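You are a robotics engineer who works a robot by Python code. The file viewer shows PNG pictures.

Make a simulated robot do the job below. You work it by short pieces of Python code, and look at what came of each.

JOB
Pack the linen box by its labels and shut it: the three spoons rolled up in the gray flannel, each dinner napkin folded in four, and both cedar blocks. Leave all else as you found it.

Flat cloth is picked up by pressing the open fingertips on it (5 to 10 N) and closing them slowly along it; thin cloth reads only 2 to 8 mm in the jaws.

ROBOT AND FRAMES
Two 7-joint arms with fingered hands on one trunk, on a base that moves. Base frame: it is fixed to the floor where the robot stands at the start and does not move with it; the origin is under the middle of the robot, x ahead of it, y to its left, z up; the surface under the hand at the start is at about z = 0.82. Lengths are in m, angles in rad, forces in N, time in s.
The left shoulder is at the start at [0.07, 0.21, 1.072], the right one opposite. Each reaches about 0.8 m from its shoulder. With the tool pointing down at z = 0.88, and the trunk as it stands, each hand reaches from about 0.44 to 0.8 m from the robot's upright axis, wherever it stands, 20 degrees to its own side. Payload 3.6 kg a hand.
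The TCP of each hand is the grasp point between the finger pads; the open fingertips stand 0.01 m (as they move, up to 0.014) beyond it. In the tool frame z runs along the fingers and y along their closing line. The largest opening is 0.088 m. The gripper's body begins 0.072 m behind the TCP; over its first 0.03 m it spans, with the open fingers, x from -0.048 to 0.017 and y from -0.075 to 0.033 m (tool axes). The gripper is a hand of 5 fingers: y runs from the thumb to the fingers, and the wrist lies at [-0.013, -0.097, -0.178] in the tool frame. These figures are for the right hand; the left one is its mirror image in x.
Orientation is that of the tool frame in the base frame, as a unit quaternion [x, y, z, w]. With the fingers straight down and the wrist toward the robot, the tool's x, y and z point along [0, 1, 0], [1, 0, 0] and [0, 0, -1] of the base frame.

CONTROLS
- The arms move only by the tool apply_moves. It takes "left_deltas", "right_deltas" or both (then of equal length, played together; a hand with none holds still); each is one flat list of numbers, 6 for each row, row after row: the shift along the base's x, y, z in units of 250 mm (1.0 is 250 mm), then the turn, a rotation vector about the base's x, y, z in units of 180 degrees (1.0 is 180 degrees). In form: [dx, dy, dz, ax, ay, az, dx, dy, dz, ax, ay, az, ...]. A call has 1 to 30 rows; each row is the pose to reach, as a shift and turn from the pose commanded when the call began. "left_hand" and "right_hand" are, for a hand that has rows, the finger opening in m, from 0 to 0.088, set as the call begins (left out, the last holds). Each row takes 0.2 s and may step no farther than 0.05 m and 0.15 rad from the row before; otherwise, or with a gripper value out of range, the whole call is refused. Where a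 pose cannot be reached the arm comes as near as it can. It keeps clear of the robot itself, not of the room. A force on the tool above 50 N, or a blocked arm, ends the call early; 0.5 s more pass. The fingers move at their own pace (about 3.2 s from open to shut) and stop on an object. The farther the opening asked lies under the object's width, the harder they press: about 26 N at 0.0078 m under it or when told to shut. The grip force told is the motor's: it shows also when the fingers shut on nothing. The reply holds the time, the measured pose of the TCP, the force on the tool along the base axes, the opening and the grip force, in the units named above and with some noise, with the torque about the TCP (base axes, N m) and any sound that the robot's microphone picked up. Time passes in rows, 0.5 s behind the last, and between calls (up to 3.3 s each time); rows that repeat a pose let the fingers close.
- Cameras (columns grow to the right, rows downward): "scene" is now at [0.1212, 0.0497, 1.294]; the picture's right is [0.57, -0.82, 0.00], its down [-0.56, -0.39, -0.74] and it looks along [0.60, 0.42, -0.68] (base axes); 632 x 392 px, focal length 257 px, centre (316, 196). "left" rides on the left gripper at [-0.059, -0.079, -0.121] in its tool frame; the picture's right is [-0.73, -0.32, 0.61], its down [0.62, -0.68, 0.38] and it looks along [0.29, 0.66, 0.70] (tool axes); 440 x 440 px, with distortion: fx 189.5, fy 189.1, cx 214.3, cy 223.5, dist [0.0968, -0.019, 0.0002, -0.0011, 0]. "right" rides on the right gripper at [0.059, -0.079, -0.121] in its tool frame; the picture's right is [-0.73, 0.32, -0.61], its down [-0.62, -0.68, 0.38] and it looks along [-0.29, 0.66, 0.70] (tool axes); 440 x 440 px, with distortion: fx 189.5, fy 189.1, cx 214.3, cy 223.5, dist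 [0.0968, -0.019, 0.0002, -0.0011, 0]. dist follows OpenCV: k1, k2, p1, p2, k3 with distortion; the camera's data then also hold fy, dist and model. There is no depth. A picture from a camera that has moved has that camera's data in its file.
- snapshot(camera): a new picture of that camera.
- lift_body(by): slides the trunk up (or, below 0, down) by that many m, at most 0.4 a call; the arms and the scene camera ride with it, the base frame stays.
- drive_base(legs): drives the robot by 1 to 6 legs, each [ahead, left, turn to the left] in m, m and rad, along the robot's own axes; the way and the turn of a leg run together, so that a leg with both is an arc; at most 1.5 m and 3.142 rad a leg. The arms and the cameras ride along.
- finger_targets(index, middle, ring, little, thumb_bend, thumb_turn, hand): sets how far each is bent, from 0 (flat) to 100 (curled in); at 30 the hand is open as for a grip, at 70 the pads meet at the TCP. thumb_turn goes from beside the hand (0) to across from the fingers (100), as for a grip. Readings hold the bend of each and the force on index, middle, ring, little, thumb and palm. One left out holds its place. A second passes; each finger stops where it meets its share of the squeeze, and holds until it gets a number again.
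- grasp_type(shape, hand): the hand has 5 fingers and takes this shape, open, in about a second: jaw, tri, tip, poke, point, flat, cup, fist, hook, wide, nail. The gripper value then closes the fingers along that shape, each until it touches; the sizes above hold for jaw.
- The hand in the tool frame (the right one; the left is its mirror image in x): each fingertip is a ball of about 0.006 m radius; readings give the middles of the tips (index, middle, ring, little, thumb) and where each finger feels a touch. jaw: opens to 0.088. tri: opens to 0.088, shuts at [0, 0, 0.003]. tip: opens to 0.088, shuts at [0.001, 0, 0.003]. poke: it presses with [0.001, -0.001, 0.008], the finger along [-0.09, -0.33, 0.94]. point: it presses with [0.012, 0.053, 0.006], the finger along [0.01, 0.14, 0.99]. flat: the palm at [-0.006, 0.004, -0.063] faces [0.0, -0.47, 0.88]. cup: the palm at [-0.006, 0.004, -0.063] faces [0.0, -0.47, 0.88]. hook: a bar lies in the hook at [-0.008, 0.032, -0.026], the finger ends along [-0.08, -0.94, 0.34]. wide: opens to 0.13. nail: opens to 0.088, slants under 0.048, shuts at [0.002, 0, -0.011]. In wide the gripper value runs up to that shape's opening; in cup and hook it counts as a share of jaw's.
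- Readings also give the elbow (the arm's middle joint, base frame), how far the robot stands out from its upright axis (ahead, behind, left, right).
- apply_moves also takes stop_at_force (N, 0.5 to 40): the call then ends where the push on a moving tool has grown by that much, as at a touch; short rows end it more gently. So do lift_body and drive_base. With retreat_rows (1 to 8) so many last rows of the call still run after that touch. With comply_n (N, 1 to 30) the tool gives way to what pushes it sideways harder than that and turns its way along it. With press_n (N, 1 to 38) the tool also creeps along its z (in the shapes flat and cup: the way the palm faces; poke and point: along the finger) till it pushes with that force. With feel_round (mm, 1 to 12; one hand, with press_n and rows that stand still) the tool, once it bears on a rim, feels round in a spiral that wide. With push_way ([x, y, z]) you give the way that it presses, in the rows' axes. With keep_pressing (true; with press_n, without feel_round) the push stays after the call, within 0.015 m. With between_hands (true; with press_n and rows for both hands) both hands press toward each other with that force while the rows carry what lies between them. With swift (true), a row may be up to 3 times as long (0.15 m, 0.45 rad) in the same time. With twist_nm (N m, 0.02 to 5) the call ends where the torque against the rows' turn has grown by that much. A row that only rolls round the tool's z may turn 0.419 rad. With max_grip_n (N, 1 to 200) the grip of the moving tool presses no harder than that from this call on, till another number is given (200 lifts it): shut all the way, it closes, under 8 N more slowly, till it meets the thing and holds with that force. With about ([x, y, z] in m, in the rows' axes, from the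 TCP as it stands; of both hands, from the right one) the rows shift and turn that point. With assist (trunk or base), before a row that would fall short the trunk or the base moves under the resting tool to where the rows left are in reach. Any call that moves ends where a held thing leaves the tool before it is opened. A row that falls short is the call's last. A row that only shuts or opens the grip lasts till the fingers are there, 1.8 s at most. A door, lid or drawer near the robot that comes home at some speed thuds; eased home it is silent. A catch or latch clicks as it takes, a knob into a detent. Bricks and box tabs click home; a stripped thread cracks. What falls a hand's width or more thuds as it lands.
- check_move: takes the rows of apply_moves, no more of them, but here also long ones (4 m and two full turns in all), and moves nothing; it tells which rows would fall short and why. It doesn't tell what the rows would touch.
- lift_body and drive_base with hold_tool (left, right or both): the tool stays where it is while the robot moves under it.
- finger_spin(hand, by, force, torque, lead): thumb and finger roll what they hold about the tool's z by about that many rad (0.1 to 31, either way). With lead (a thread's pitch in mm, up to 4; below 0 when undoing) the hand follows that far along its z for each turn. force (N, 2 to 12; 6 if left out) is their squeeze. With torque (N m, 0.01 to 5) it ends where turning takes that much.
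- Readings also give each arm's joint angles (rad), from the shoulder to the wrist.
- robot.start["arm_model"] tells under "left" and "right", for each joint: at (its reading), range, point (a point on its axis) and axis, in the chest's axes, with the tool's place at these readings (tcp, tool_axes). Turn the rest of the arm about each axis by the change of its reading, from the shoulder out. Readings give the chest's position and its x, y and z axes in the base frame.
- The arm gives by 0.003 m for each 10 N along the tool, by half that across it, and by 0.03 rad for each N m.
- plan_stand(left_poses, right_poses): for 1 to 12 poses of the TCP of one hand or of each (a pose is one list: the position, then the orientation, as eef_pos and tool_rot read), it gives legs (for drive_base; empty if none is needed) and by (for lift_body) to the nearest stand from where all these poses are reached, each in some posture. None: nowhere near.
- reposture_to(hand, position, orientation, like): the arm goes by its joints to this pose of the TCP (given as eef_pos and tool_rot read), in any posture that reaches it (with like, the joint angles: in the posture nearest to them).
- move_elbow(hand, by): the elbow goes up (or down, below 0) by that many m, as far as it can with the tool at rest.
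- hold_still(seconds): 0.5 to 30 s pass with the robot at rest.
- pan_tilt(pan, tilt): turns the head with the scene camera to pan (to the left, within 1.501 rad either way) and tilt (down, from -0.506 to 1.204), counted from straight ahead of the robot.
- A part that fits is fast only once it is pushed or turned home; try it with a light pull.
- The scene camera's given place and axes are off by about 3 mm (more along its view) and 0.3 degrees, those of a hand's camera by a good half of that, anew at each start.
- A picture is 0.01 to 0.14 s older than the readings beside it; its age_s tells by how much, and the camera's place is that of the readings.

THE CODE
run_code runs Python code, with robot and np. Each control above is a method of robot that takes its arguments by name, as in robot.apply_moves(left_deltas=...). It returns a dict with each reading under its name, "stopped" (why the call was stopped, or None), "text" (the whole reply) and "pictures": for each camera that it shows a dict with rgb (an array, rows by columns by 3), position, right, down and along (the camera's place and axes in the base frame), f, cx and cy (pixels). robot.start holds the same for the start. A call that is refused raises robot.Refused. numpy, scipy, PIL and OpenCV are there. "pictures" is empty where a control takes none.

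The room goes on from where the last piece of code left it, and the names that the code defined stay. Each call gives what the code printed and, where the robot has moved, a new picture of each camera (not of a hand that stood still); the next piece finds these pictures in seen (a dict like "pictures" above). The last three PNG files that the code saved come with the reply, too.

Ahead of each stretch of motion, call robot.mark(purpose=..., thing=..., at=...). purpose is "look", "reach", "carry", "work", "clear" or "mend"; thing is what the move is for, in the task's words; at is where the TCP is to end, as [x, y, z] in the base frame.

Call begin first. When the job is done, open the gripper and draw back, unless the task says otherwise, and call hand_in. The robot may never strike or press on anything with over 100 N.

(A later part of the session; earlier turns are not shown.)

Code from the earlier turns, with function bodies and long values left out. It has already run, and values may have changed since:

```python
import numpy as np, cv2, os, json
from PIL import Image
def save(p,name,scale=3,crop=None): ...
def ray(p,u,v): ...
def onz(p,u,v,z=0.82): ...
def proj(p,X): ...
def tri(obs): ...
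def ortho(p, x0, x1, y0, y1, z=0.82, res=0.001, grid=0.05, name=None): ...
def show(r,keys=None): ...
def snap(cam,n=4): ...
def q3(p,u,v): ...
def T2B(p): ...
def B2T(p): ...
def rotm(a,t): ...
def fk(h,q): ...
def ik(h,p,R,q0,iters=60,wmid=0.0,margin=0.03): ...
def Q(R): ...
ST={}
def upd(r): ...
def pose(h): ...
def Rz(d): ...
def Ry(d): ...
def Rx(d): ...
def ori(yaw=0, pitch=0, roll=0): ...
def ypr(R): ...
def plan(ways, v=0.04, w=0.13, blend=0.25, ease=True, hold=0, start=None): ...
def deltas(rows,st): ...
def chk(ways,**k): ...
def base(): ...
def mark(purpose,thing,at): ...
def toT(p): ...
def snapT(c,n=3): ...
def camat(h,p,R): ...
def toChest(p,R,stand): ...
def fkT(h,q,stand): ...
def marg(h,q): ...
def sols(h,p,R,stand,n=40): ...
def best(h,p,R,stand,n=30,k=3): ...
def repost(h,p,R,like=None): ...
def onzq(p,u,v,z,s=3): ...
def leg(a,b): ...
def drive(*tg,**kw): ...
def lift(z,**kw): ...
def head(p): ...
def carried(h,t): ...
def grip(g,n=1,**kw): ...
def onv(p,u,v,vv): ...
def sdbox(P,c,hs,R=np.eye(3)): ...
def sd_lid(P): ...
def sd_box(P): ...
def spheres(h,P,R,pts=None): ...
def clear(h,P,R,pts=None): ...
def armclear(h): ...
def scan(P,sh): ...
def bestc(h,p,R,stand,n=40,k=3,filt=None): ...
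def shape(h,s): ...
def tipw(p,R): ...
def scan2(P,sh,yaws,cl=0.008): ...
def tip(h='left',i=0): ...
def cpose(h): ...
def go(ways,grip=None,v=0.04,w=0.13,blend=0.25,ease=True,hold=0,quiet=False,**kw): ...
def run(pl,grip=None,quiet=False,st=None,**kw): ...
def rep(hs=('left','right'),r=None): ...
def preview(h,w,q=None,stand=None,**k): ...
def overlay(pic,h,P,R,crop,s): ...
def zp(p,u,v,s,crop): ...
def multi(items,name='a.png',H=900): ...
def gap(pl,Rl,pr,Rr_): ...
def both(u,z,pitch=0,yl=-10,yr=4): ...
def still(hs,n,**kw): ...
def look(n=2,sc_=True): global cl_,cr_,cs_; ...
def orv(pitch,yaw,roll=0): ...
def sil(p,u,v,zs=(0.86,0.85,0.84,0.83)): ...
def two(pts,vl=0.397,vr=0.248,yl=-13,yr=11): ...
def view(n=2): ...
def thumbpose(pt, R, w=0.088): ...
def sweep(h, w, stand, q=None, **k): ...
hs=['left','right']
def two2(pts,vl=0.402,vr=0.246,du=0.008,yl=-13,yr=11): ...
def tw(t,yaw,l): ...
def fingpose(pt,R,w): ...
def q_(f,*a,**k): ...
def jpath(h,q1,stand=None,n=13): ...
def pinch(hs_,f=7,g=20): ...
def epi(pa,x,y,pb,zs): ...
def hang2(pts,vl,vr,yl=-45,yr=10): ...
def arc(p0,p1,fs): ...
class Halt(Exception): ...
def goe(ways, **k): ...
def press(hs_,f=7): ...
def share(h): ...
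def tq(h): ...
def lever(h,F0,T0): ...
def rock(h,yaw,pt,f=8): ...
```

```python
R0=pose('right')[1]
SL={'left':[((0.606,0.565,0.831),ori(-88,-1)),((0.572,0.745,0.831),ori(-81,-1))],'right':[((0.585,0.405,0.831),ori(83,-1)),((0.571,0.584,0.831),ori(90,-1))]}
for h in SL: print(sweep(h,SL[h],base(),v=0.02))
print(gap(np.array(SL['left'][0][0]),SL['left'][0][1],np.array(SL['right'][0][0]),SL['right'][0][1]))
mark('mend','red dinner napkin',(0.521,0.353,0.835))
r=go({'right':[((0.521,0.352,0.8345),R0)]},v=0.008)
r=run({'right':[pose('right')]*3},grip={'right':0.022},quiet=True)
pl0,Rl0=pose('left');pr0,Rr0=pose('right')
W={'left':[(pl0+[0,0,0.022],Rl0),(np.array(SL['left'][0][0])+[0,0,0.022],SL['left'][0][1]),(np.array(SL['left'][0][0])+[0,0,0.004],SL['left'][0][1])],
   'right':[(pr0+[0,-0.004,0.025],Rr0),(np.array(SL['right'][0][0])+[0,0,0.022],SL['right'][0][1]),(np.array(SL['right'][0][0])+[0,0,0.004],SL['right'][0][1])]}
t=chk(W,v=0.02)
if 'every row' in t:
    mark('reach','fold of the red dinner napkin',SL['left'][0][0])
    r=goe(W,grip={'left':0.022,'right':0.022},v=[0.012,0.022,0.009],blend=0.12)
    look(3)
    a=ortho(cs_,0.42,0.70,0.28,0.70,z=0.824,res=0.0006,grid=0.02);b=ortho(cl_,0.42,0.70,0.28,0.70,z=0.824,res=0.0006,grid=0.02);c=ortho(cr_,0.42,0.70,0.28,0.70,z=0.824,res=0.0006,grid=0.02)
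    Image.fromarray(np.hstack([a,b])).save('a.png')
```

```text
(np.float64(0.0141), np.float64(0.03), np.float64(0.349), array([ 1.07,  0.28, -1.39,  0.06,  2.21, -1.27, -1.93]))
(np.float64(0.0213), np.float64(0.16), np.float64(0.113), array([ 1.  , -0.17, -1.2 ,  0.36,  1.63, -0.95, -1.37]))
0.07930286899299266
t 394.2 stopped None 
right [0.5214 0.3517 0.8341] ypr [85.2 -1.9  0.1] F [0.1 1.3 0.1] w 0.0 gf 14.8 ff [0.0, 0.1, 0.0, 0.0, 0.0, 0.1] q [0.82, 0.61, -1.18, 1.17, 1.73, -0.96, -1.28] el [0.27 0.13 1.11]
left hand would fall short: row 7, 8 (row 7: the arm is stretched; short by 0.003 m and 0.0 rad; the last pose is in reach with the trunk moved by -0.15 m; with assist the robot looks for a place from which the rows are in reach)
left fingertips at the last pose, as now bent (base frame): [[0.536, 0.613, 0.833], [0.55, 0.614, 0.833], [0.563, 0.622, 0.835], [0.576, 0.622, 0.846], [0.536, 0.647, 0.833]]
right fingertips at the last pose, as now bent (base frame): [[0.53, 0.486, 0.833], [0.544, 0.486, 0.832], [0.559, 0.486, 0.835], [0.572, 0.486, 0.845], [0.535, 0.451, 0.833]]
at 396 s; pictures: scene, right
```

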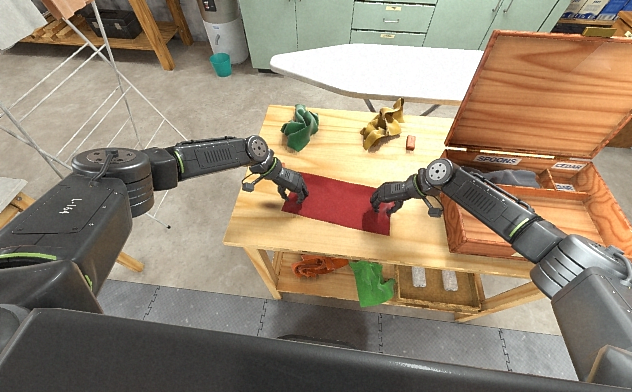

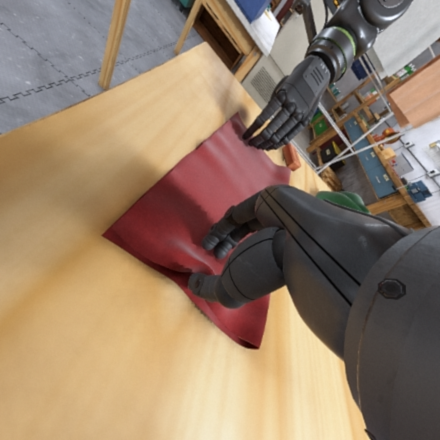

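```python
SL={'left':[(np.array((0.608,0.575,0.831)),ori(-19,1)),(np.array((0.575,0.755,0.831)),ori(-12,1))],'right':[(np.array((0.580,0.399,0.831)),ori(5,1)),(np.array((0.568,0.579,0.831)),ori(12,1))]}
print(gap(*SL['left'][0],*SL['right'][0]),gap(*SL['left'][1],*SL['right'][1]))
pl0,Rl0=pose('left');pr0,Rr0=pose('right')
W={'left':[(pl0+[0,0,0.022],Rl0),(SL['left'][0][0]+[0,0,0.025],SL['left'][0][1]),(SL['left'][0][0]+[0,0,0.004],SL['left'][0][1])],
   'right':[(pr0+[0,-0.004,0.025],Rr0),(SL['right'][0][0]+[0,0,0.025],SL['right'][0][1]),(SL['right'][0][0]+[0,0,0.004],SL['right'][0][1])]}
t=chk({h:W[h]+[SL[h][1]] for h in W},v=0.02)
if 'every row' in t:
    mark('reach','fold of the red dinner napkin',SL['left'][0][0])
    r=goe(W,grip={'left':0.022,'right':0.022},v=[0.012,0.022,0.009],blend=0.12)
    look(3)
    a=ortho(cs_,0.42,0.70,0.28,0.70,z=0.824,res=0.0006,grid=0.02);b=ortho(cl_,0.42,0.70,0.28,0.70,z=0.824,res=0.0006,grid=0.02);c=ortho(cr_,0.42,0.70,0.28,0.70,z=0.824,res=0.0006,grid=0.02)
    Image.fromarray(np.hstack([b,c])).save('a.png')
```

```text
0.04076789212185158 0.03872353463720148
every row is in reach
left fingertips at the last pose, as now bent (base frame): [[0.503, 0.809, 0.828], [0.505, 0.823, 0.828], [0.501, 0.837, 0.831], [0.504, 0.85, 0.841], [0.47, 0.817, 0.83]]
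right fingertips at the last pose, as now bent (base frame): [[0.513, 0.65, 0.828], [0.518, 0.637, 0.828], [0.523, 0.622, 0.831], [0.527, 0.611, 0.841], [0.482, 0.634, 0.829]]
t 396.7 stopped stopped in row 3 (left hand): the held thing left the tool; the commanded pose is now the measured one 
left [0.5304 0.6187 0.8489] ypr [-91.1   0.2  -0.1] F [ 0.1  0.2 -0.1] w 0.0207 gf 0.1 ff [0.0, 0.1, 0.1, 0.0, 0.0, 0.0] q [1.15, 0.56, -1.72, 1.13, 2.1, -0.82, -1.38] el [0.32 0.85 1.16]
right [0.5223 0.3488 0.8551] ypr [84.3 -1.9  0.1] F [ 0.2 -0.4 -0.1] w 0.0228 gf 0.1 ff [0.0, 0.1, 0.0, 0.0, 0.0, 0.0] q [0.84, 0.65, -1.18, 1.25, 1.71, -0.97, -1.21] el [0.27 0.12 1.11]
t 399.9 stopped None 
left [0.6082 0.5753 0.8357] ypr [-19.1   1.2  -0.1] F [-0.  -0.1  0.2] w 0.0207 gf 0.1 ff [0.1, 0.1, 0.0, 0.0, 0.0, 0.0] q [1.23, 0.36, -1.94, 1.16, 0.79, -0.55, 1.05] el [0.35 0.79 1.17]
right [0.5798 0.3987 0.8351] ypr [5.2 1.1 0. ] F [ 0.4  0.2 -0.1] w 0.0228 gf 0.1 ff [0.1, 0.0, 0.0, 0.0, 0.1, 0.1] q [0.71, 0.42, -1.1, 1.36, 0.34, -0.99, 0.88] el [0.27 0.19 1.07]
at 400 s; pictures: scene, right, left, a.png
```

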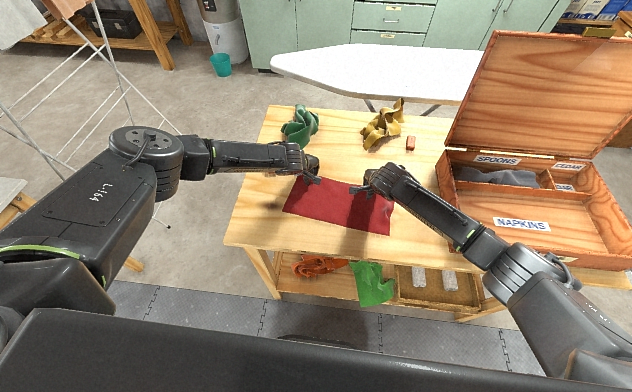

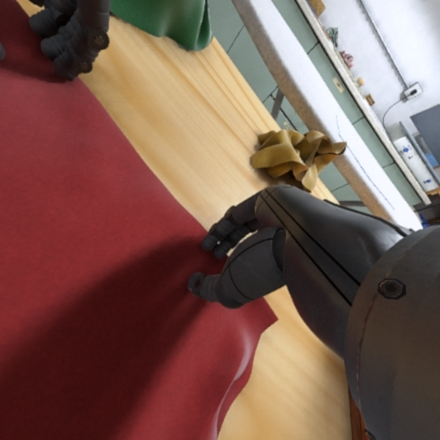

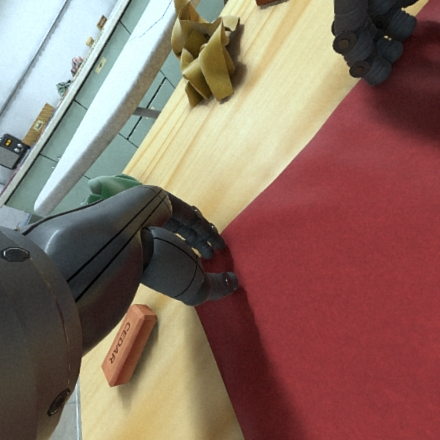

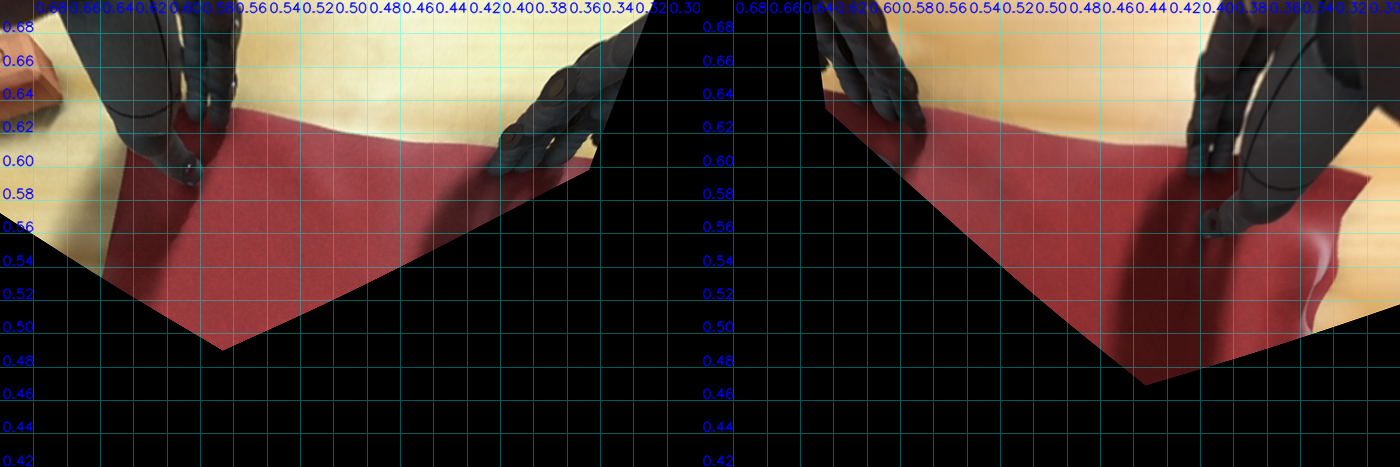

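```python
press(hs,4)
st={h:pose(h) for h in hs};z={h:st[h][0][2] for h in hs}
W={'left':[((0.572,0.592,z['left']),ori(-12,1)),((0.568,0.66,z['left']),ori(-12,1))],'right':[((0.5655,0.414,z['right']),ori(12,1)),((0.5615,0.482,z['right']),ori(12,1))]}
mark('work','red dinner napkin',(0.568,0.765,0.831))
r=run(plan(W,v=0.012,start=st),st=st,press_n=4)
look(3)
a=ortho(cs_,0.38,0.66,0.36,0.82,z=0.824,res=0.0006,grid=0.02)
Image.fromarray(a).save('a.png')
```

```text
t 401.1 stopped None 
left [0.608  0.575  0.8312] ypr [-19.1   1.1   0.1] F [1.3 0.1 3.6] w 0.0209 gf 0.1 ff [0.0, 0.1, 0.0, 0.1, 0.1, 0.0] q [1.22, 0.35, -1.94, 1.14, 0.79, -0.54, 1.05] el [0.35 0.79 1.17]
right [0.5793 0.3991 0.8309] ypr [5.2 1.  0.1] F [0.6 0.  2.6] w 0.023 gf 0.1 ff [0.0, 0.0, 0.1, 0.0, 0.0, 0.0] q [0.71, 0.41, -1.11, 1.34, 0.33, -0.98, 0.88] el [0.27 0.19 1.07]
t 403.7 stopped None 
left [0.5678 0.6594 0.831 ] ypr [-12.1   0.7  -0.1] F [ 0.4 -1.2  3.2] w 0.0212 gf 0.0 ff [0.0, 0.1, 0.0, 0.1, 0.0, 0.1] q [1.17, 0.64, -1.87, 1.43, 0.55, -0.63, 1.24] el [0.31 0.87 1.17]
right [0.5615 0.482  0.8309] ypr [11.8  0.9  0.1] F [ 0.4 -0.8  3.7] w 0.0231 gf 0.0 ff [0.0, 0.1, 0.0, 0.0, 0.1, 0.1] q [0.71, 0.25, -1.15, 1.3, 0.27, -1.01, 0.86] el [0.28 0.24 1.06]
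at 404 s; pictures: scene, right, left, a.png
```

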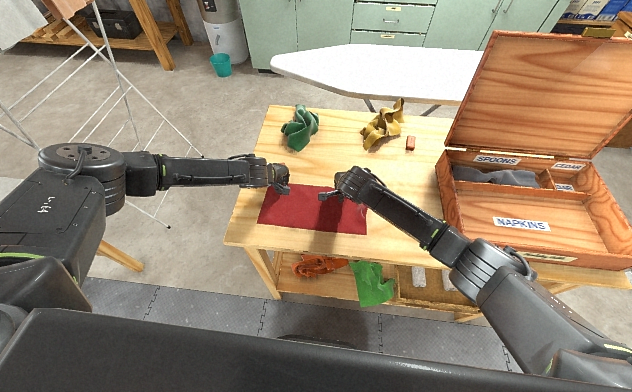

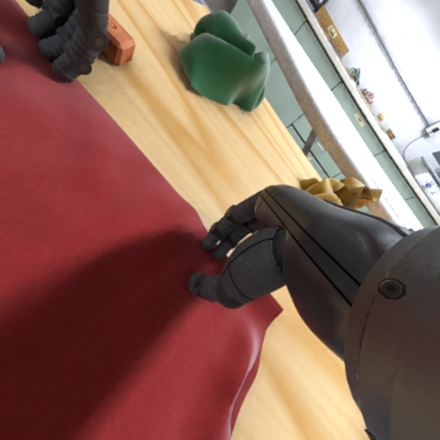

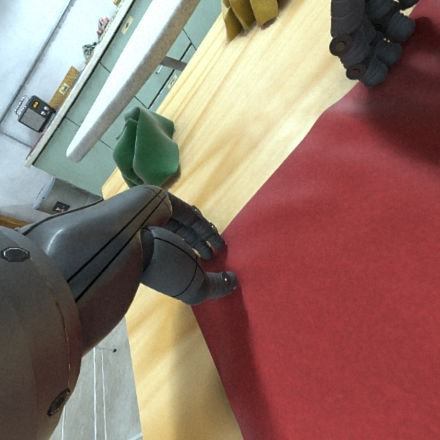

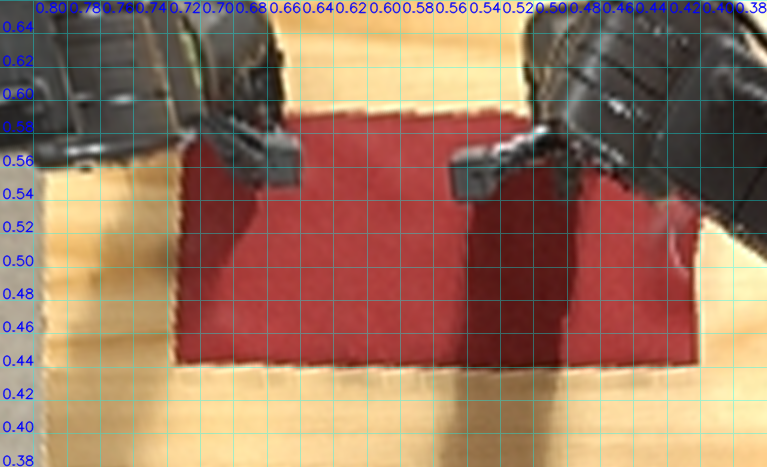

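```python
st={h:pose(h) for h in hs}
W={h:[(st[h][0]+[0,0.111,0],st[h][1])] for h in hs}
t=chk(W,v=0.015)
if 'every row' in t:
    r=run(plan(W,v=0.014,start=st),st=st,press_n=4)
    look(3)
    a=ortho(cs_,0.38,0.66,0.46,0.88,z=0.822,res=0.0006,grid=0.02);b=ortho(cl_,0.38,0.66,0.46,0.88,z=0.822,res=0.0006,grid=0.02)
    Image.fromarray(np.hstack([a,b])).save('a.png')
```

```text
every row is in reach
left fingertips at the last pose, as now bent (base frame): [[0.494, 0.824, 0.826], [0.495, 0.839, 0.826], [0.496, 0.852, 0.829], [0.5, 0.865, 0.839], [0.46, 0.832, 0.827]]
right fingertips at the last pose, as now bent (base frame): [[0.506, 0.663, 0.826], [0.51, 0.649, 0.826], [0.515, 0.635, 0.829], [0.52, 0.624, 0.839], [0.474, 0.647, 0.828]]
t 406.2 stopped None 
left [0.5677 0.7707 0.8311] ypr [-12.1   0.6  -0.2] F [ 0.5 -1.   4.7] w 0.0232 gf 0.0 ff [0.0, 0.0, 0.0, 0.1, 0.0, 0.0] q [1.2, 0.84, -1.93, 1.38, 0.71, -0.4, 1.01] el [0.28 0.92 1.19]
right [0.5618 0.5935 0.8313] ypr [11.8  0.8  0.1] F [ 0.5 -1.8  4.7] w 0.0226 gf 0.1 ff [0.0, 0.1, 0.1, 0.0, 0.0, 0.0] q [0.76, -0.09, -1.16, 0.96, 0.17, -1.0, 0.92] el [0.29 0.34 1.07]
at 407 s; pictures: scene, right, left, a.png
```

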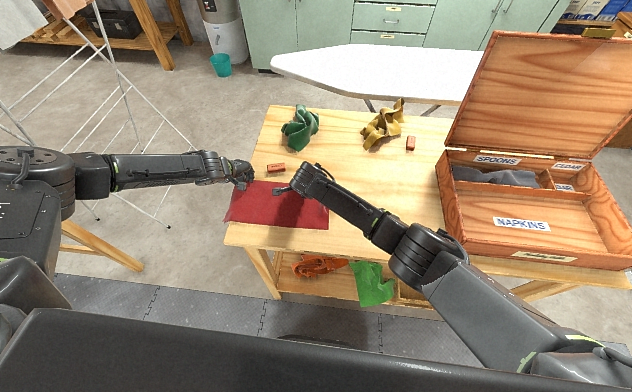

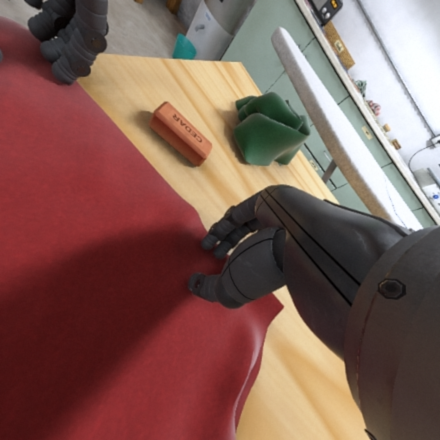

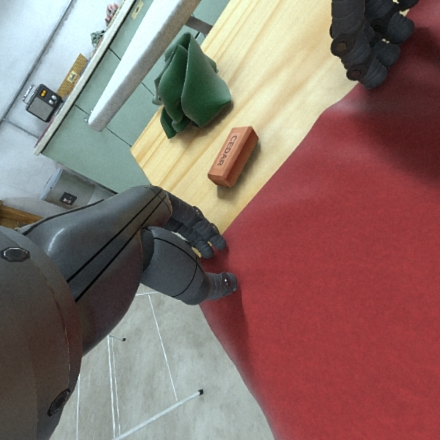

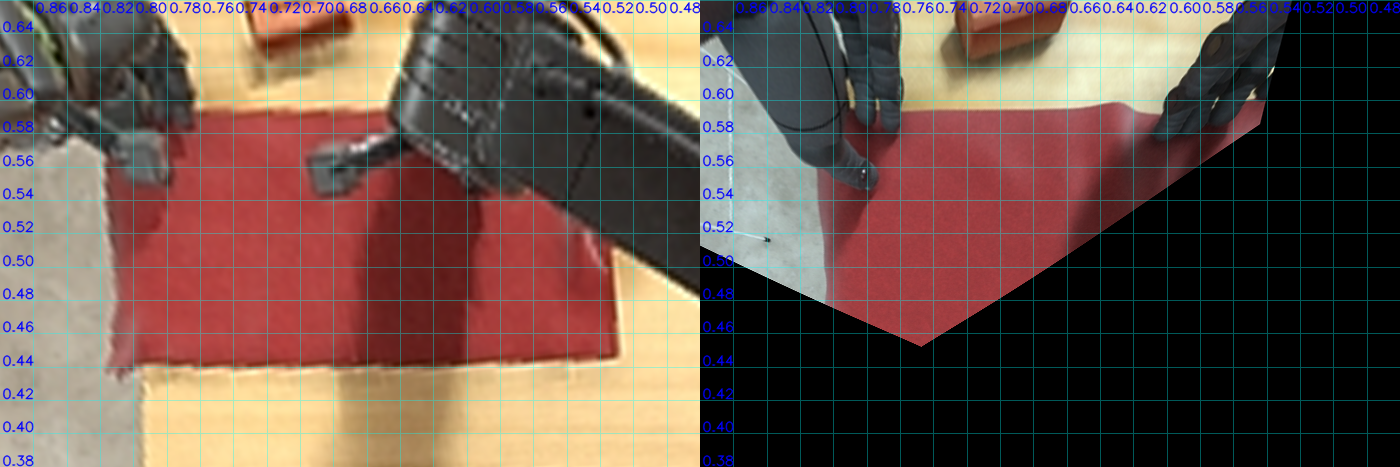

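```python
st={h:pose(h) for h in hs}
W={'left':[(st['left'][0]+[0,0,0.025],st['left'][1]),((0.55,0.76,0.93),ori(10,20))],'right':[(st['right'][0]+[0,0,0.025],st['right'][1]),((0.50,0.40,0.96),ori(35,0))]}
mark('clear','red dinner napkin',(0.55,0.76,0.93))
r=goe(W,grip={'left':0.07},v=[0.012,0.035])
mark('reach','overhanging end of the red dinner napkin',(0.517,0.86,0.826))
r=drive((0.02,0.68,0))
head((0.52,0.78,0.82))
Rp=ori(90,82)
w=[((0.54,0.90,0.89),ori(60,55)),((0.517,0.862,0.826),Rp)]
t=chk({'left':w},v=0.03);preview('left',w,v=0.03)
if 'every row' in t:
    r=goe({'left':w},v=0.03)
    look(3)
    multi([(cl_,(100,100,440,440),2.8),(cs_,(250,130,410,260),6)],'a.png')
```

```text
t 409.6 stopped None 
left [0.5502 0.7601 0.9304] ypr [10.2 20.2  0.3] F [-0.8 -0.3  0.5] w 0.0694 gf 0.0 ff [0.0, 0.0, 0.0, 0.0, 0.1, 0.0] q [1.49, 0.83, -1.94, 1.52, 1.25, -0.97, 1.03] el [0.3  0.92 1.25]
right [0.4999 0.4011 0.9597] ypr [35.1  0.2 -0.4] F [ 0.5  0.2 -0.2] w 0.0227 gf 0.0 ff [0.0, 0.1, 0.0, 0.1, 0.1, 0.0] q [0.81, 0.74, -1.11, 1.94, 0.75, -1.09, 0.48] el [0.25 0.1  1.12]
t 411.7 stopped None 
left [0.568  0.9533 0.9294] ypr [10.8 20.3  0.2] F [-0.3 -0.3  0.7] w 0.0694 gf 0.0 ff [0.0, 0.1, 0.0, 0.0, 0.1, 0.0] q [1.49, 0.83, -1.94, 1.52, 1.25, -0.97, 1.03] el [0.31 1.1  1.25]
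right [0.5224 0.5941 0.9597] ypr [35.9  0.3 -0.4] F [ 0.2 -0.1 -0.4] w 0.0227 gf 0.0 ff [0.0, 0.0, 0.1, 0.1, 0.0, 0.1] q [0.81, 0.74, -1.11, 1.94, 0.75, -1.09, 0.48] el [0.28 0.29 1.12]
base [0.02  0.686 0.662 1.284]
every row is in reach
left fingertips at the last pose, as now bent (base frame): [[0.421, 0.917, 0.785], [0.407, 0.917, 0.785], [0.393, 0.918, 0.786], [0.379, 0.928, 0.789], [0.417, 0.907, 0.868]]
[(0.705, 2), (0.704, 2), (0.705, 2), (0.707, 2), (0.71, 2), (0.713, 2), (0.718, 12), (0.711, 12), (0.705, 12), (0.699, 12), (0.694, 12), (0.689, 12), (0.683, 12), (0.679, 12), (0.676, 12)] [ 0.88  0.72 -1.54  1.02  2.32 -0.91  1.3 ]
t 416.2 stopped None 
left [0.5165 0.8624 0.8259] ypr [89.9 82.   0.2] F [ 0.7 -0.7  0.1] w 0.0694 gf 0.1 ff [0.0, 0.1, 0.1, 0.0, 0.0, 0.0] q [0.87, 0.74, -1.52, 1.05, 2.3, -0.9, 1.3] el [0.28 1.08 1.12]
at 416 s; pictures: scene, right, left, a.png
```

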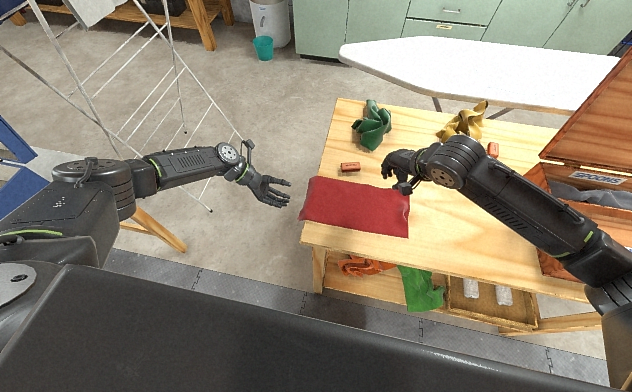

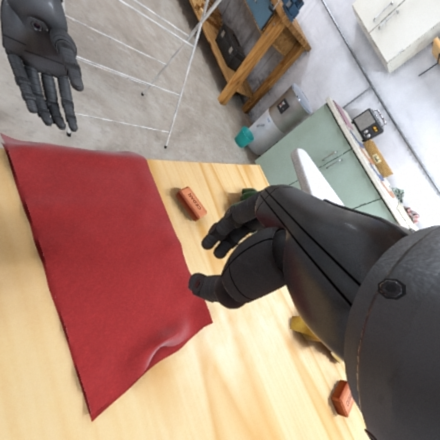

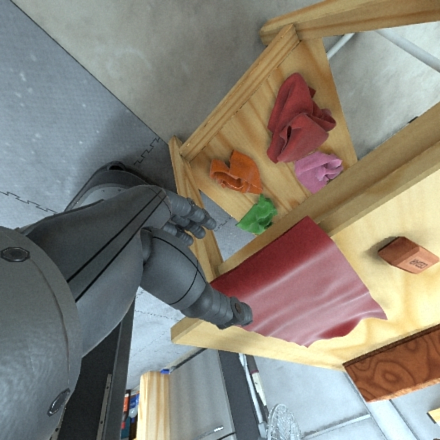

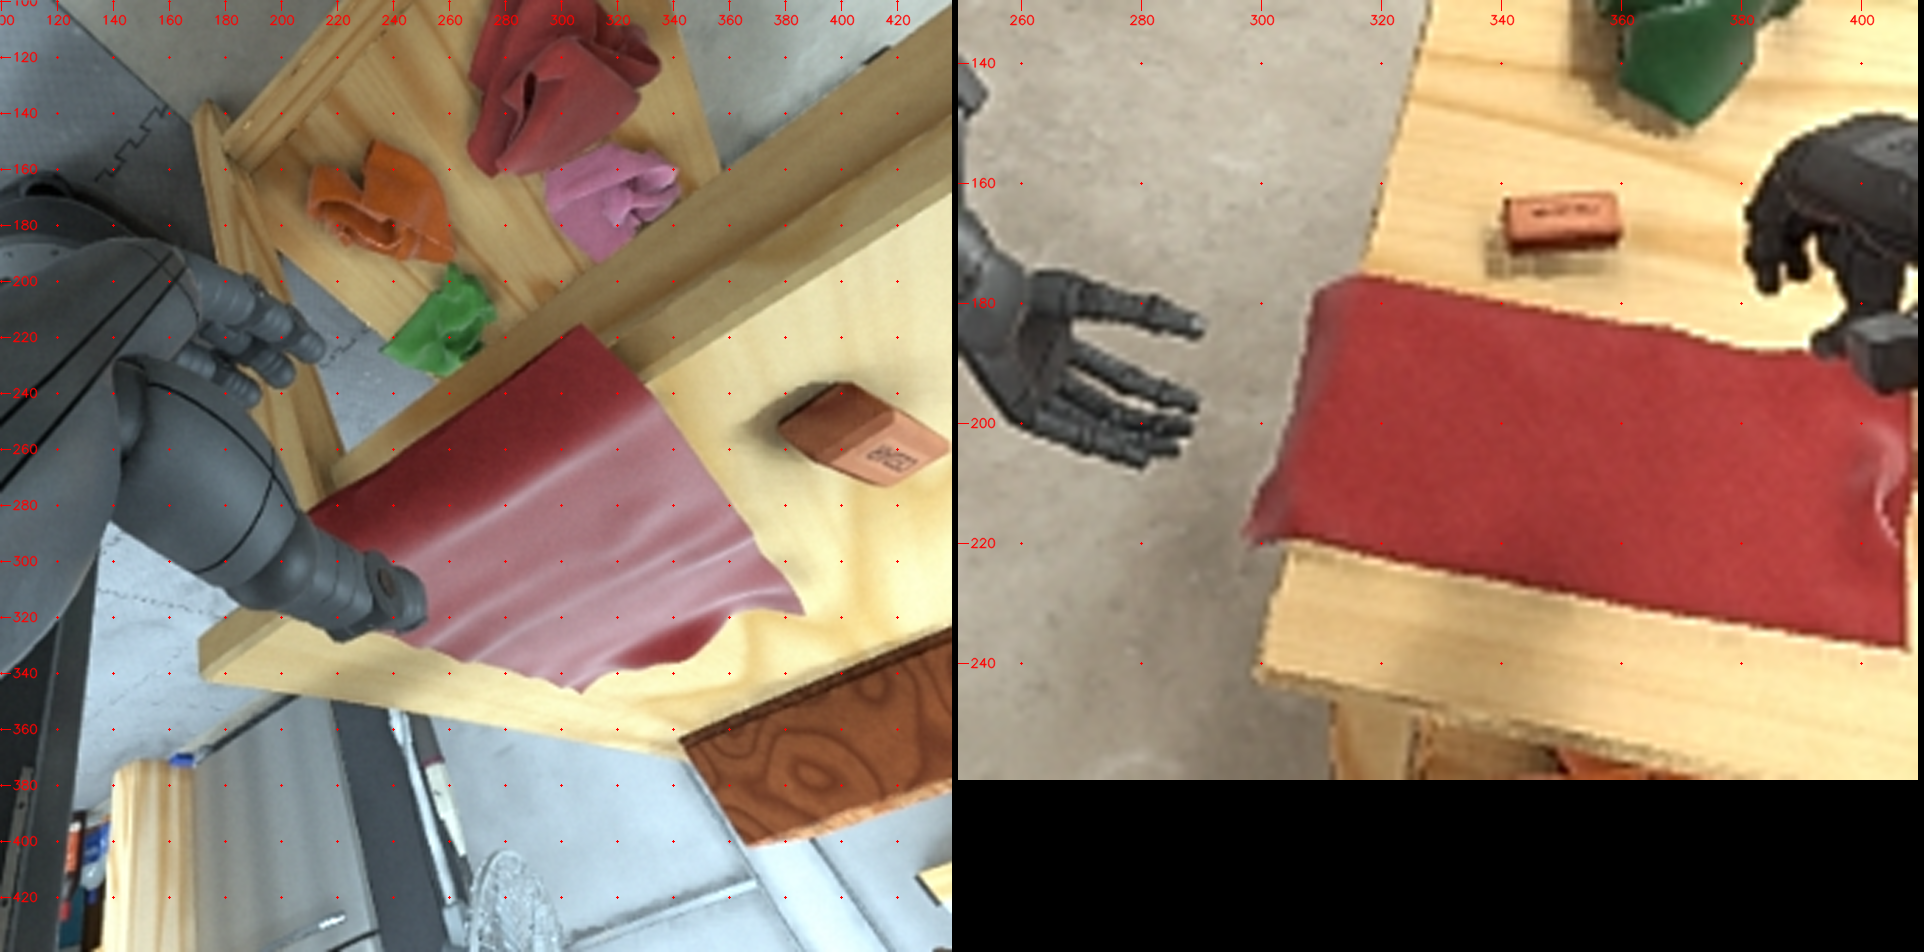

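```python
print('top edge',onz(cl_,330,237,0.82),onz(cl_,430,148,0.82),onz(cl_,170,328,0.82),onz(cs_,300,239,0.82),onz(cr_,147,158,0.82))
def onv(p,x,y,v):
    o,d=ray(p,x,y);return o+d*(v-o[1])/d[1]
print('bottom of top',onv(cl_,320,222,0.79),onv(cl_,430,128,0.79))
for v in (0.795,0.80,0.805,0.81): print(v,onv(cl_,308,215,v).round(3),onv(cl_,255,253,v).round(3),proj(cs_,onv(cl_,308,215,v)).round(1),proj(cs_,onv(cl_,255,253,v)).round(1))
print(cl_['position'],cs_['position'])
```

```text
top edge [0.5922 0.7908 0.82  ] [0.6712 0.8194 0.82  ] [0.4051 0.8194 0.82  ] [0.3807 0.7941 0.82  ] [0.602  0.7927 0.82  ]
bottom of top [0.5959 0.79   0.801 ] [0.7047 0.79   0.7848]
0.795 [0.593 0.795 0.79 ] [0.524 0.795 0.79 ] [[316.  181.4]] [[311.4 199.4]]
0.8 [0.592 0.8   0.794] [0.526 0.8   0.793] [[314.5 180.6]] [[309.9 198.1]]
0.805 [0.592 0.805 0.797] [0.527 0.805 0.797] [[312.9 179.8]] [[308.4 196.8]]
0.81 [0.591 0.81  0.801] [0.529 0.81  0.801] [[311.3 179. ]] [[306.9 195.5]]
[0.5755 0.9709 0.9206] [0.1415 0.6986 1.478 ]
at 416 s; pictures: none, as the robot has not moved
```

```python
pg=np.array([0.520,0.8065,0.822])
r=goe({'left':[(pg+[0,0.02,0.0],Rp),(pg,Rp)]},v=[0.018,0.008])
look(2);c0=cl_
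mark('work','overhanging end of the red dinner napkin',pg)
r=run({'left':[(pg,Rp)]*2+[(pg+[0,0,0.001],Rp)]*10},grip={'left':0},max_grip_n=14)
look(2);print(ST['left_fingertips'])
multi([(c0,(130,140,350,360),4),(cl_,(130,140,350,360),4)],'a.png');save(cs_,'b.png',7,(260,150,380,250))
```

```text
t 417.7 stopped None 
left [0.5201 0.8065 0.8221] ypr [90.4 81.9 -0.2] F [ 0.3 -0.  -0.6] w 0.0694 gf 0.0 ff [0.1, 0.0, 0.1, 0.1, 0.0, 0.0] q [0.89, 0.66, -1.58, 1.1, 2.26, -0.78, 1.41] el [0.29 1.06 1.12]
t 420.7 stopped None 
left [0.5195 0.8063 0.8232] ypr [89.7 82.   0.4] F [ 0.6 -0.3  0. ] w 0.0 gf 0.0 ff [0.1, 0.2, 0.1, 0.1, 0.1, 0.0] q [0.89, 0.66, -1.57, 1.09, 2.27, -0.8, 1.41] el [0.29 1.06 1.12]
[[-0.0064, 0.001, 0.0029], [0.0102, -0.0002, 0.0041], [0.0232, -0.0005, -0.0001], [0.0356, 0.0361, -0.0108], [-0.0003, -0.0108, 0.0026]]
at 421 s; pictures: scene, left, a.png, b.png
```

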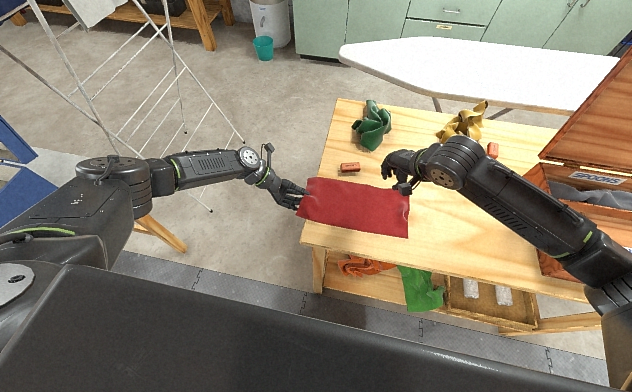

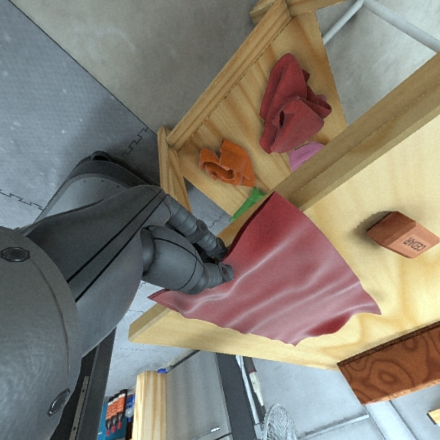

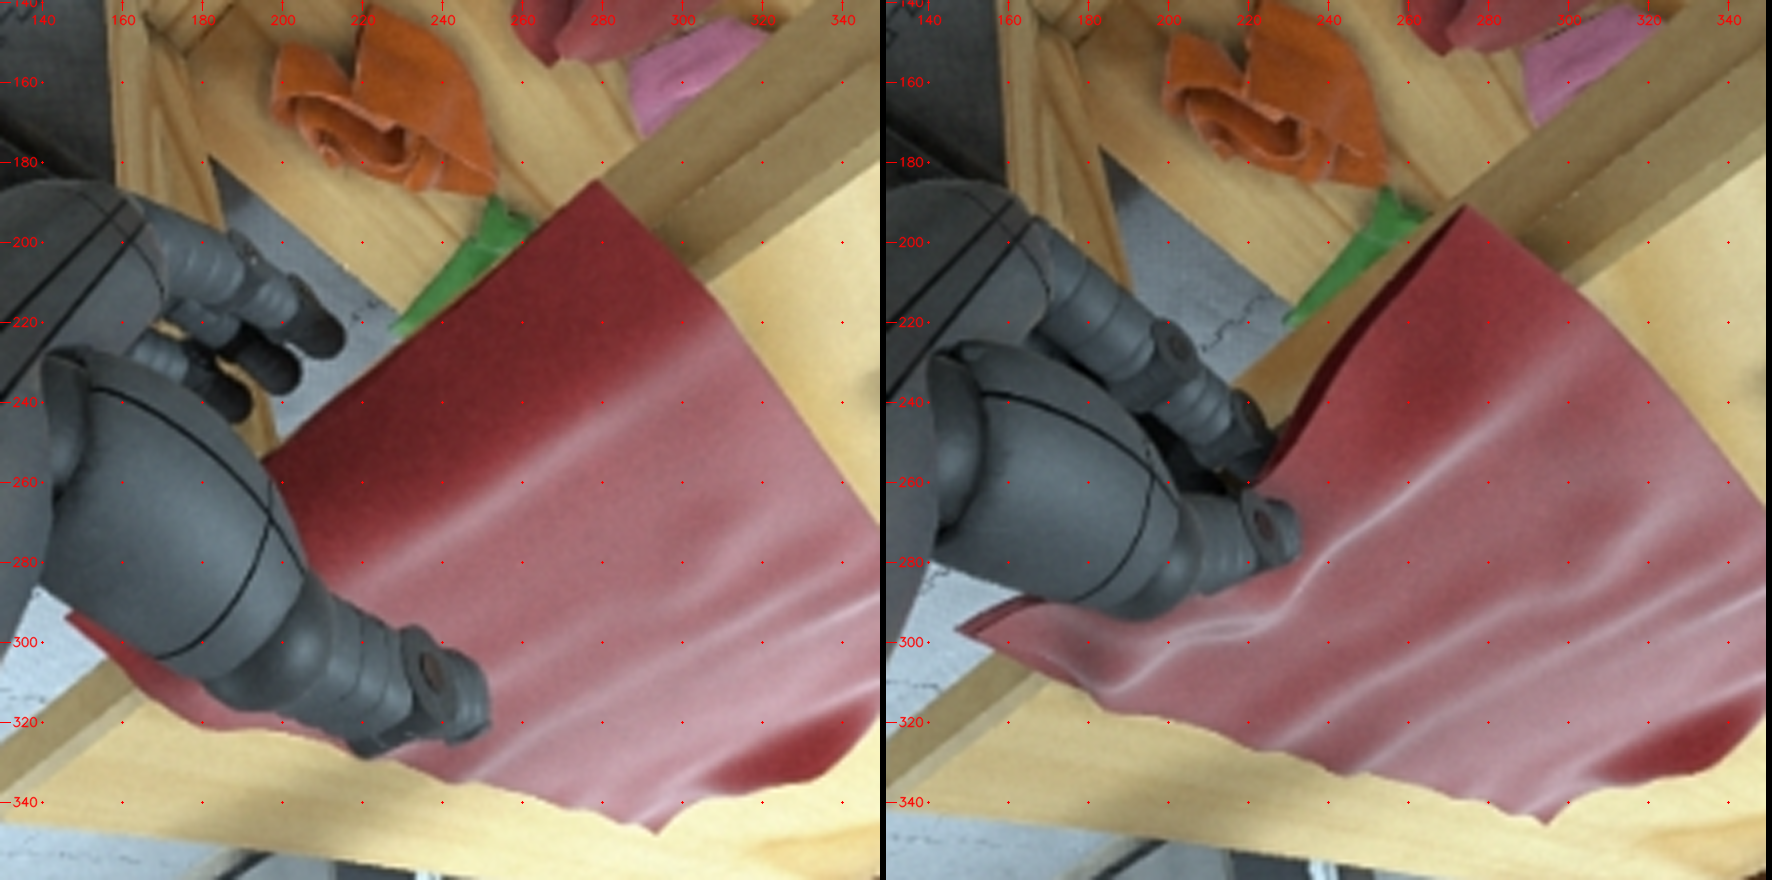

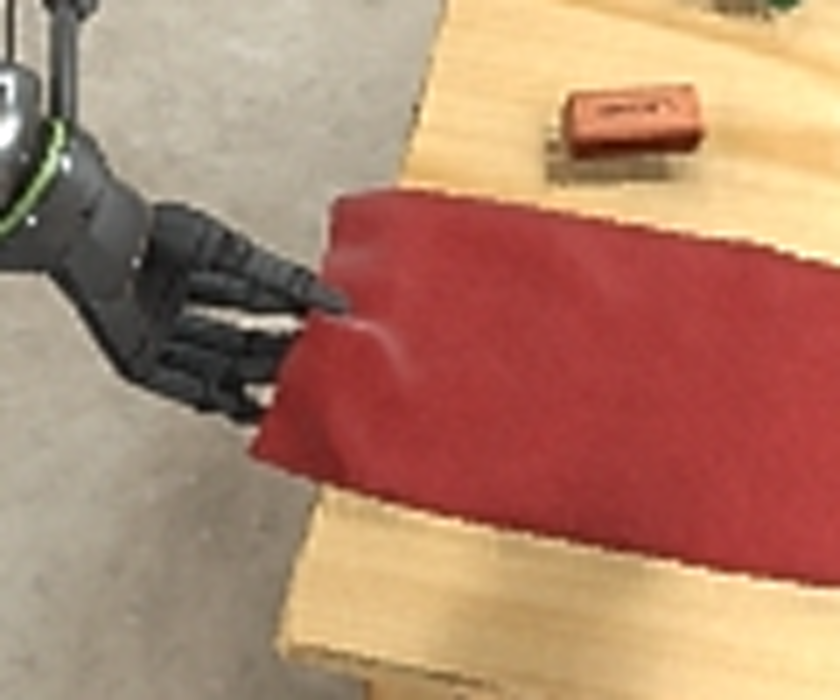

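```python
upd(robot.hold_still(seconds=0.5));rep(['left']);print(ST['left_fingertips'])
w=[((0.52,0.80,0.87),ori(90,72)),((0.52,0.74,1.02),ori(85,50)),((0.51,0.72,1.15),ori(50,32)),((0.50,0.76,1.21),ori(-20,10)),((0.50,0.79,1.22),ori(-90,0))]
t=chk({'left':w},v=0.03);qh=preview('left',w,v=0.03)
wf=[((0.53,-0.02,1.22),ori(-90,0)),((0.53,-0.03,1.12),ori(-90,0)),((0.53,-0.23,0.965),ori(-90,5)),((0.53,-0.14,0.93),ori(-90,0)),((0.53,-0.07,0.845),ori(-90,-10)),((0.53,-0.03,0.84),ori(-90,0))]
for st_ in ((0.02,-0.13,0,1.285),(0.05,-0.05,0,1.285),(0.02,0.0,-20,1.285),(0.02,0.1,-30,1.285),(0.0,0.2,-40,1.285)):
    print(st_,sweep('left',wf,st_,q=qh,v=0.03))
```

```text
left [0.5194 0.8063 0.8232] ypr [89.7 82.   0.4] F [ 0.6 -0.5  0.3] w 0.0 gf 14.0 ff [0.0, 0.0, 0.0, 0.0, 0.1, 0.1] q [0.89, 0.66, -1.57, 1.09, 2.27, -0.8, 1.41] el [0.29 1.06 1.12]
[[-0.0046, 0.0012, 0.0034], [0.0103, -0.0014, 0.0025], [0.0229, -0.0016, 0.0003], [0.036, 0.035, -0.0097], [0.0, -0.0072, 0.0024]]
left hand would fall short: row 30 (row 30: joint 3, 5, 7 at its end (1 is at the shoulder); short by 0.002 m and 2.042 rad; another posture of the arm reaches the last pose; with assist the robot looks for a place from which the rows are in reach)
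left fingertips at the last pose, as now bent (base frame): [[0.404, 0.84, 1.217], [0.418, 0.844, 1.217], [0.431, 0.846, 1.22], [0.448, 0.811, 1.23], [0.408, 0.848, 1.218]]
[(0.617, 12), (0.609, 12), (0.599, 12), (0.588, 12), (0.578, 12), (0.57, 12), (0.563, 12), (0.561, 12), (0.562, 12), (0.566, 12), (0.563, 2), (0.552, 2), (0.546, 2), (0.551, 2), (0.558, 2), (0.567, 2), (0.577, 2), (0.589, 2), (0.603, 2), (0.618, 2), (0.62, 10), (0.621, 10), (0.623, 10), (0.624, 10), (0.625, 10), (0.627, 10), (0.629, 10), (0.632, 10), (0.635, 10), (0.634, 11), (0.634, 11), (0.635, 11), (0.635, 11)] [ 1.82  0.78 -1.54  1.68  2.18 -1.24 -0.7 ]
(0.02, -0.13, 0, 1.285) (np.float64(0.0001), np.float64(0.13), np.float64(-0.044), array([ 1.1 ,  0.56, -1.67,  1.21,  2.  , -0.77, -1.27]))
(0.05, -0.05, 0, 1.285) (np.float64(0.0001), np.float64(0.26), np.float64(-0.044), array([ 1.15,  0.45, -1.79,  1.32,  1.86, -0.63, -0.99]))
(0.02, 0.0, -20, 1.285) (np.float64(0.0001), np.float64(0.27), np.float64(-0.044), array([ 1.14,  0.78, -1.81,  1.48,  1.8 , -0.47, -0.8 ]))
(0.02, 0.1, -30, 1.285) (np.float64(0.0001), np.float64(0.33), np.float64(-0.044), array([ 1.22,  0.74, -1.92,  1.48,  1.64, -0.35, -0.44]))
(0.0, 0.2, -40, 1.285) (np.float64(0.0002), np.float64(0.35), np.float64(-0.044), array([ 1.21,  0.69, -1.89,  1.32,  1.68, -0.35, -0.37]))
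at 422 s; pictures: scene
```

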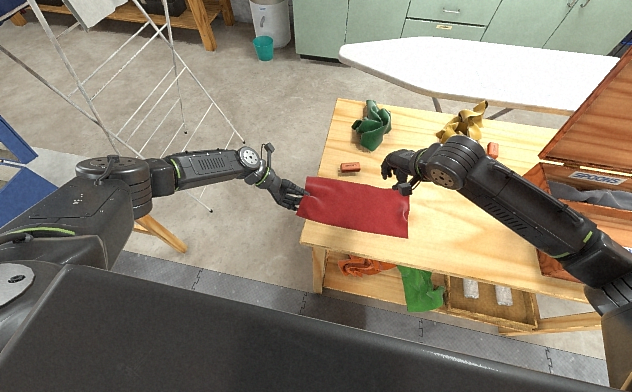

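```python
W={'left':[((0.52,0.80,0.87),ori(90,72)),((0.52,0.74,1.02),ori(85,50)),((0.51,0.72,1.15),ori(50,32))],
   'right':[((0.51,0.55,0.97),ori(33,0)),((0.47,0.43,0.99),ori(28,0)),((0.44,0.36,1.0),ori(25,0))]}
t=chk(W,v=0.025)
if 'every row' in t:
    mark('carry','red dinner napkin',(0.53,-0.03,1.12))
    r=go(W,v=[0.012,0.025,0.025])
    look(2);c0=cs_
    w=[((0.50,0.75,1.21),ori(-10,12)),((0.50,0.78,1.22),ori(-55,0))]
    t=chk({'left':w},v=0.03)
    if 'every row' in t and not r['stopped']:
        r=go({'left':w},v=0.03)
    look(2);multi([(c0,(230,60,430,260),4),(cs_,(200,60,400,260),4)],'a.png')
```

```text
every row is in reach
left fingertips at the last pose, as now bent (base frame): [[0.429, 0.77, 1.147], [0.419, 0.775, 1.148], [0.406, 0.784, 1.151], [0.415, 0.821, 1.141], [0.423, 0.767, 1.152]]
right fingertips at the last pose, as now bent (base frame): [[0.408, 0.421, 0.996], [0.416, 0.409, 0.997], [0.423, 0.396, 1.0], [0.43, 0.386, 1.01], [0.381, 0.398, 0.998]]
t 427.0 stopped None 
left [0.5118 0.7198 1.1497] ypr [49.7 32.3 -0.1] F [-0.7 -0.4  0.4] w 0.0 gf 14.3 ff [0.0, 0.1, 0.0, 0.1, 0.1, 0.0] q [2.1, 0.35, -2.06, 1.64, 1.98, -1.31, 1.98] el [0.35 0.98 1.42]
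right [0.4397 0.3597 0.9995] ypr [25.  -0.2  0.1] F [ 0.6 -0.1  0. ] w 0.0227 gf 0.1 ff [0.1, 0.0, 0.0, 0.1, 0.1, 0.1] q [0.6, 1.6, -0.99, 2.19, 1.13, -0.61, 0.35] el [0.12 0.17 1.27]
every row is in reach
left fingertips at the last pose, as now bent (base frame): [[0.406, 0.828, 1.217], [0.412, 0.838, 1.217], [0.424, 0.848, 1.22], [0.447, 0.841, 1.23], [0.402, 0.837, 1.217]]
t 431.5 stopped None 
left [0.4996 0.7804 1.2207] ypr [-55.1  -0.1  -0.1] F [ 0.1 -0.4  0.1] w 0.0 gf 14.6 ff [0.0, 0.1, 0.1, 0.0, 0.0, 0.0] q [2.06, 0.86, -1.8, 1.96, 1.85, -0.94, 0.13] el [0.29 1.11 1.38]
at 432 s; pictures: scene, right, left, a.png
```

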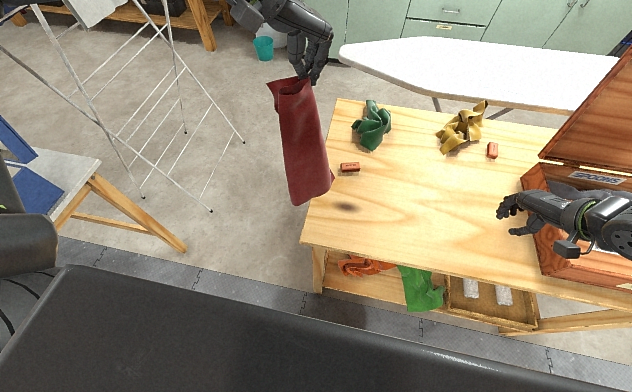

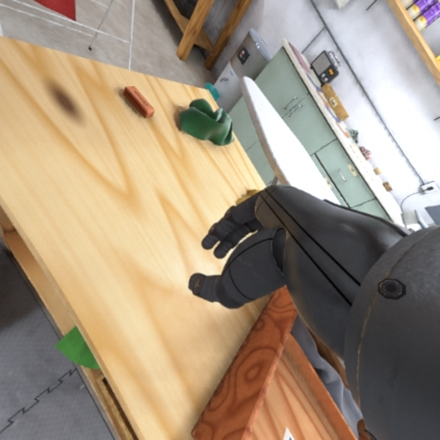

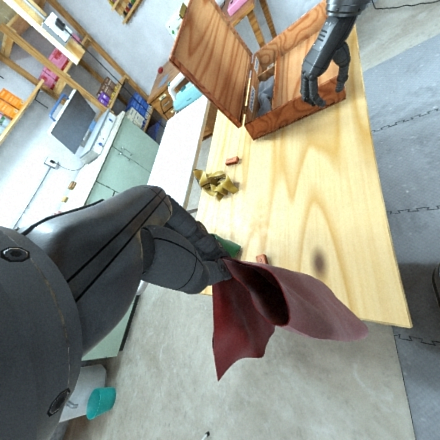

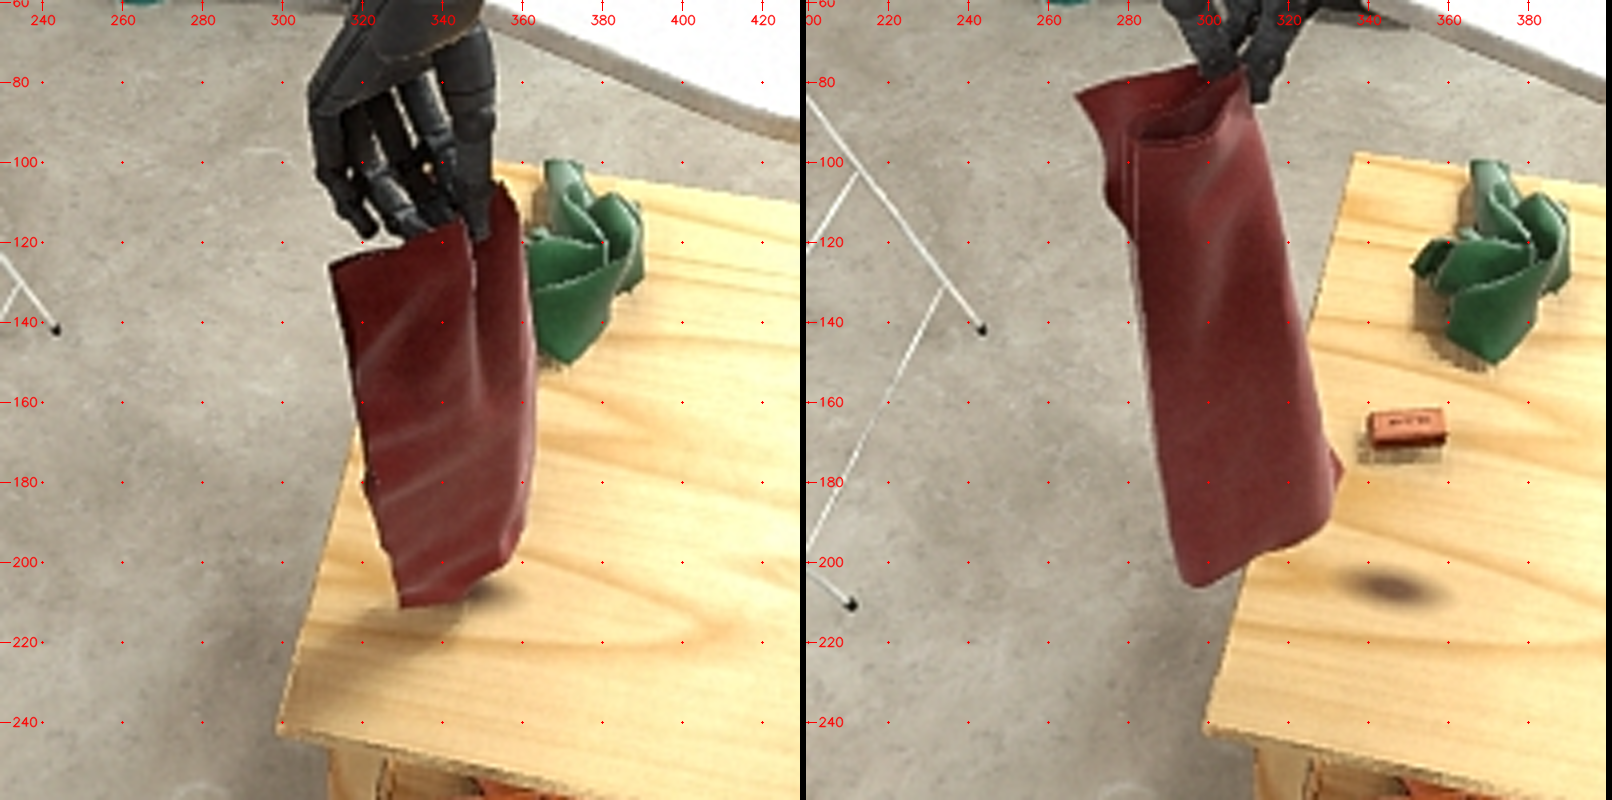

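```python
r=drive((0.0,0.18,-35))
head((0.54,-0.08,0.86))
look(3)
multi([(cs_,(200,40,460,300),3.6),(cl_,(150,150,440,440),3.2)],'a.png')
```

```text
t 438.9 stopped None 
left [ 0.4501 -0.0245  1.2202] ypr [-90.    0.   -0.2] F [ 0.6  0.4 -0.7] w 0.0 gf 14.0 ff [0.0, 0.1, 0.1, 0.1, 0.0, 0.0] q [2.06, 0.86, -1.8, 1.96, 1.85, -0.94, 0.13] el [0.46 0.37 1.38]
right [ 0.1601 -0.3341  0.9995] ypr [-10.   -0.2   0. ] F [ 0.3 -0.2 -0.3] w 0.0227 gf 0.0 ff [0.0, 0.0, 0.0, 0.0, 0.0, 0.1] q [0.6, 1.59, -0.99, 2.19, 1.13, -0.61, 0.35] el [-0.21 -0.31  1.27]
base [ -0.      0.169 -34.518   1.284]
at 441 s; pictures: scene, right, left, a.png
```

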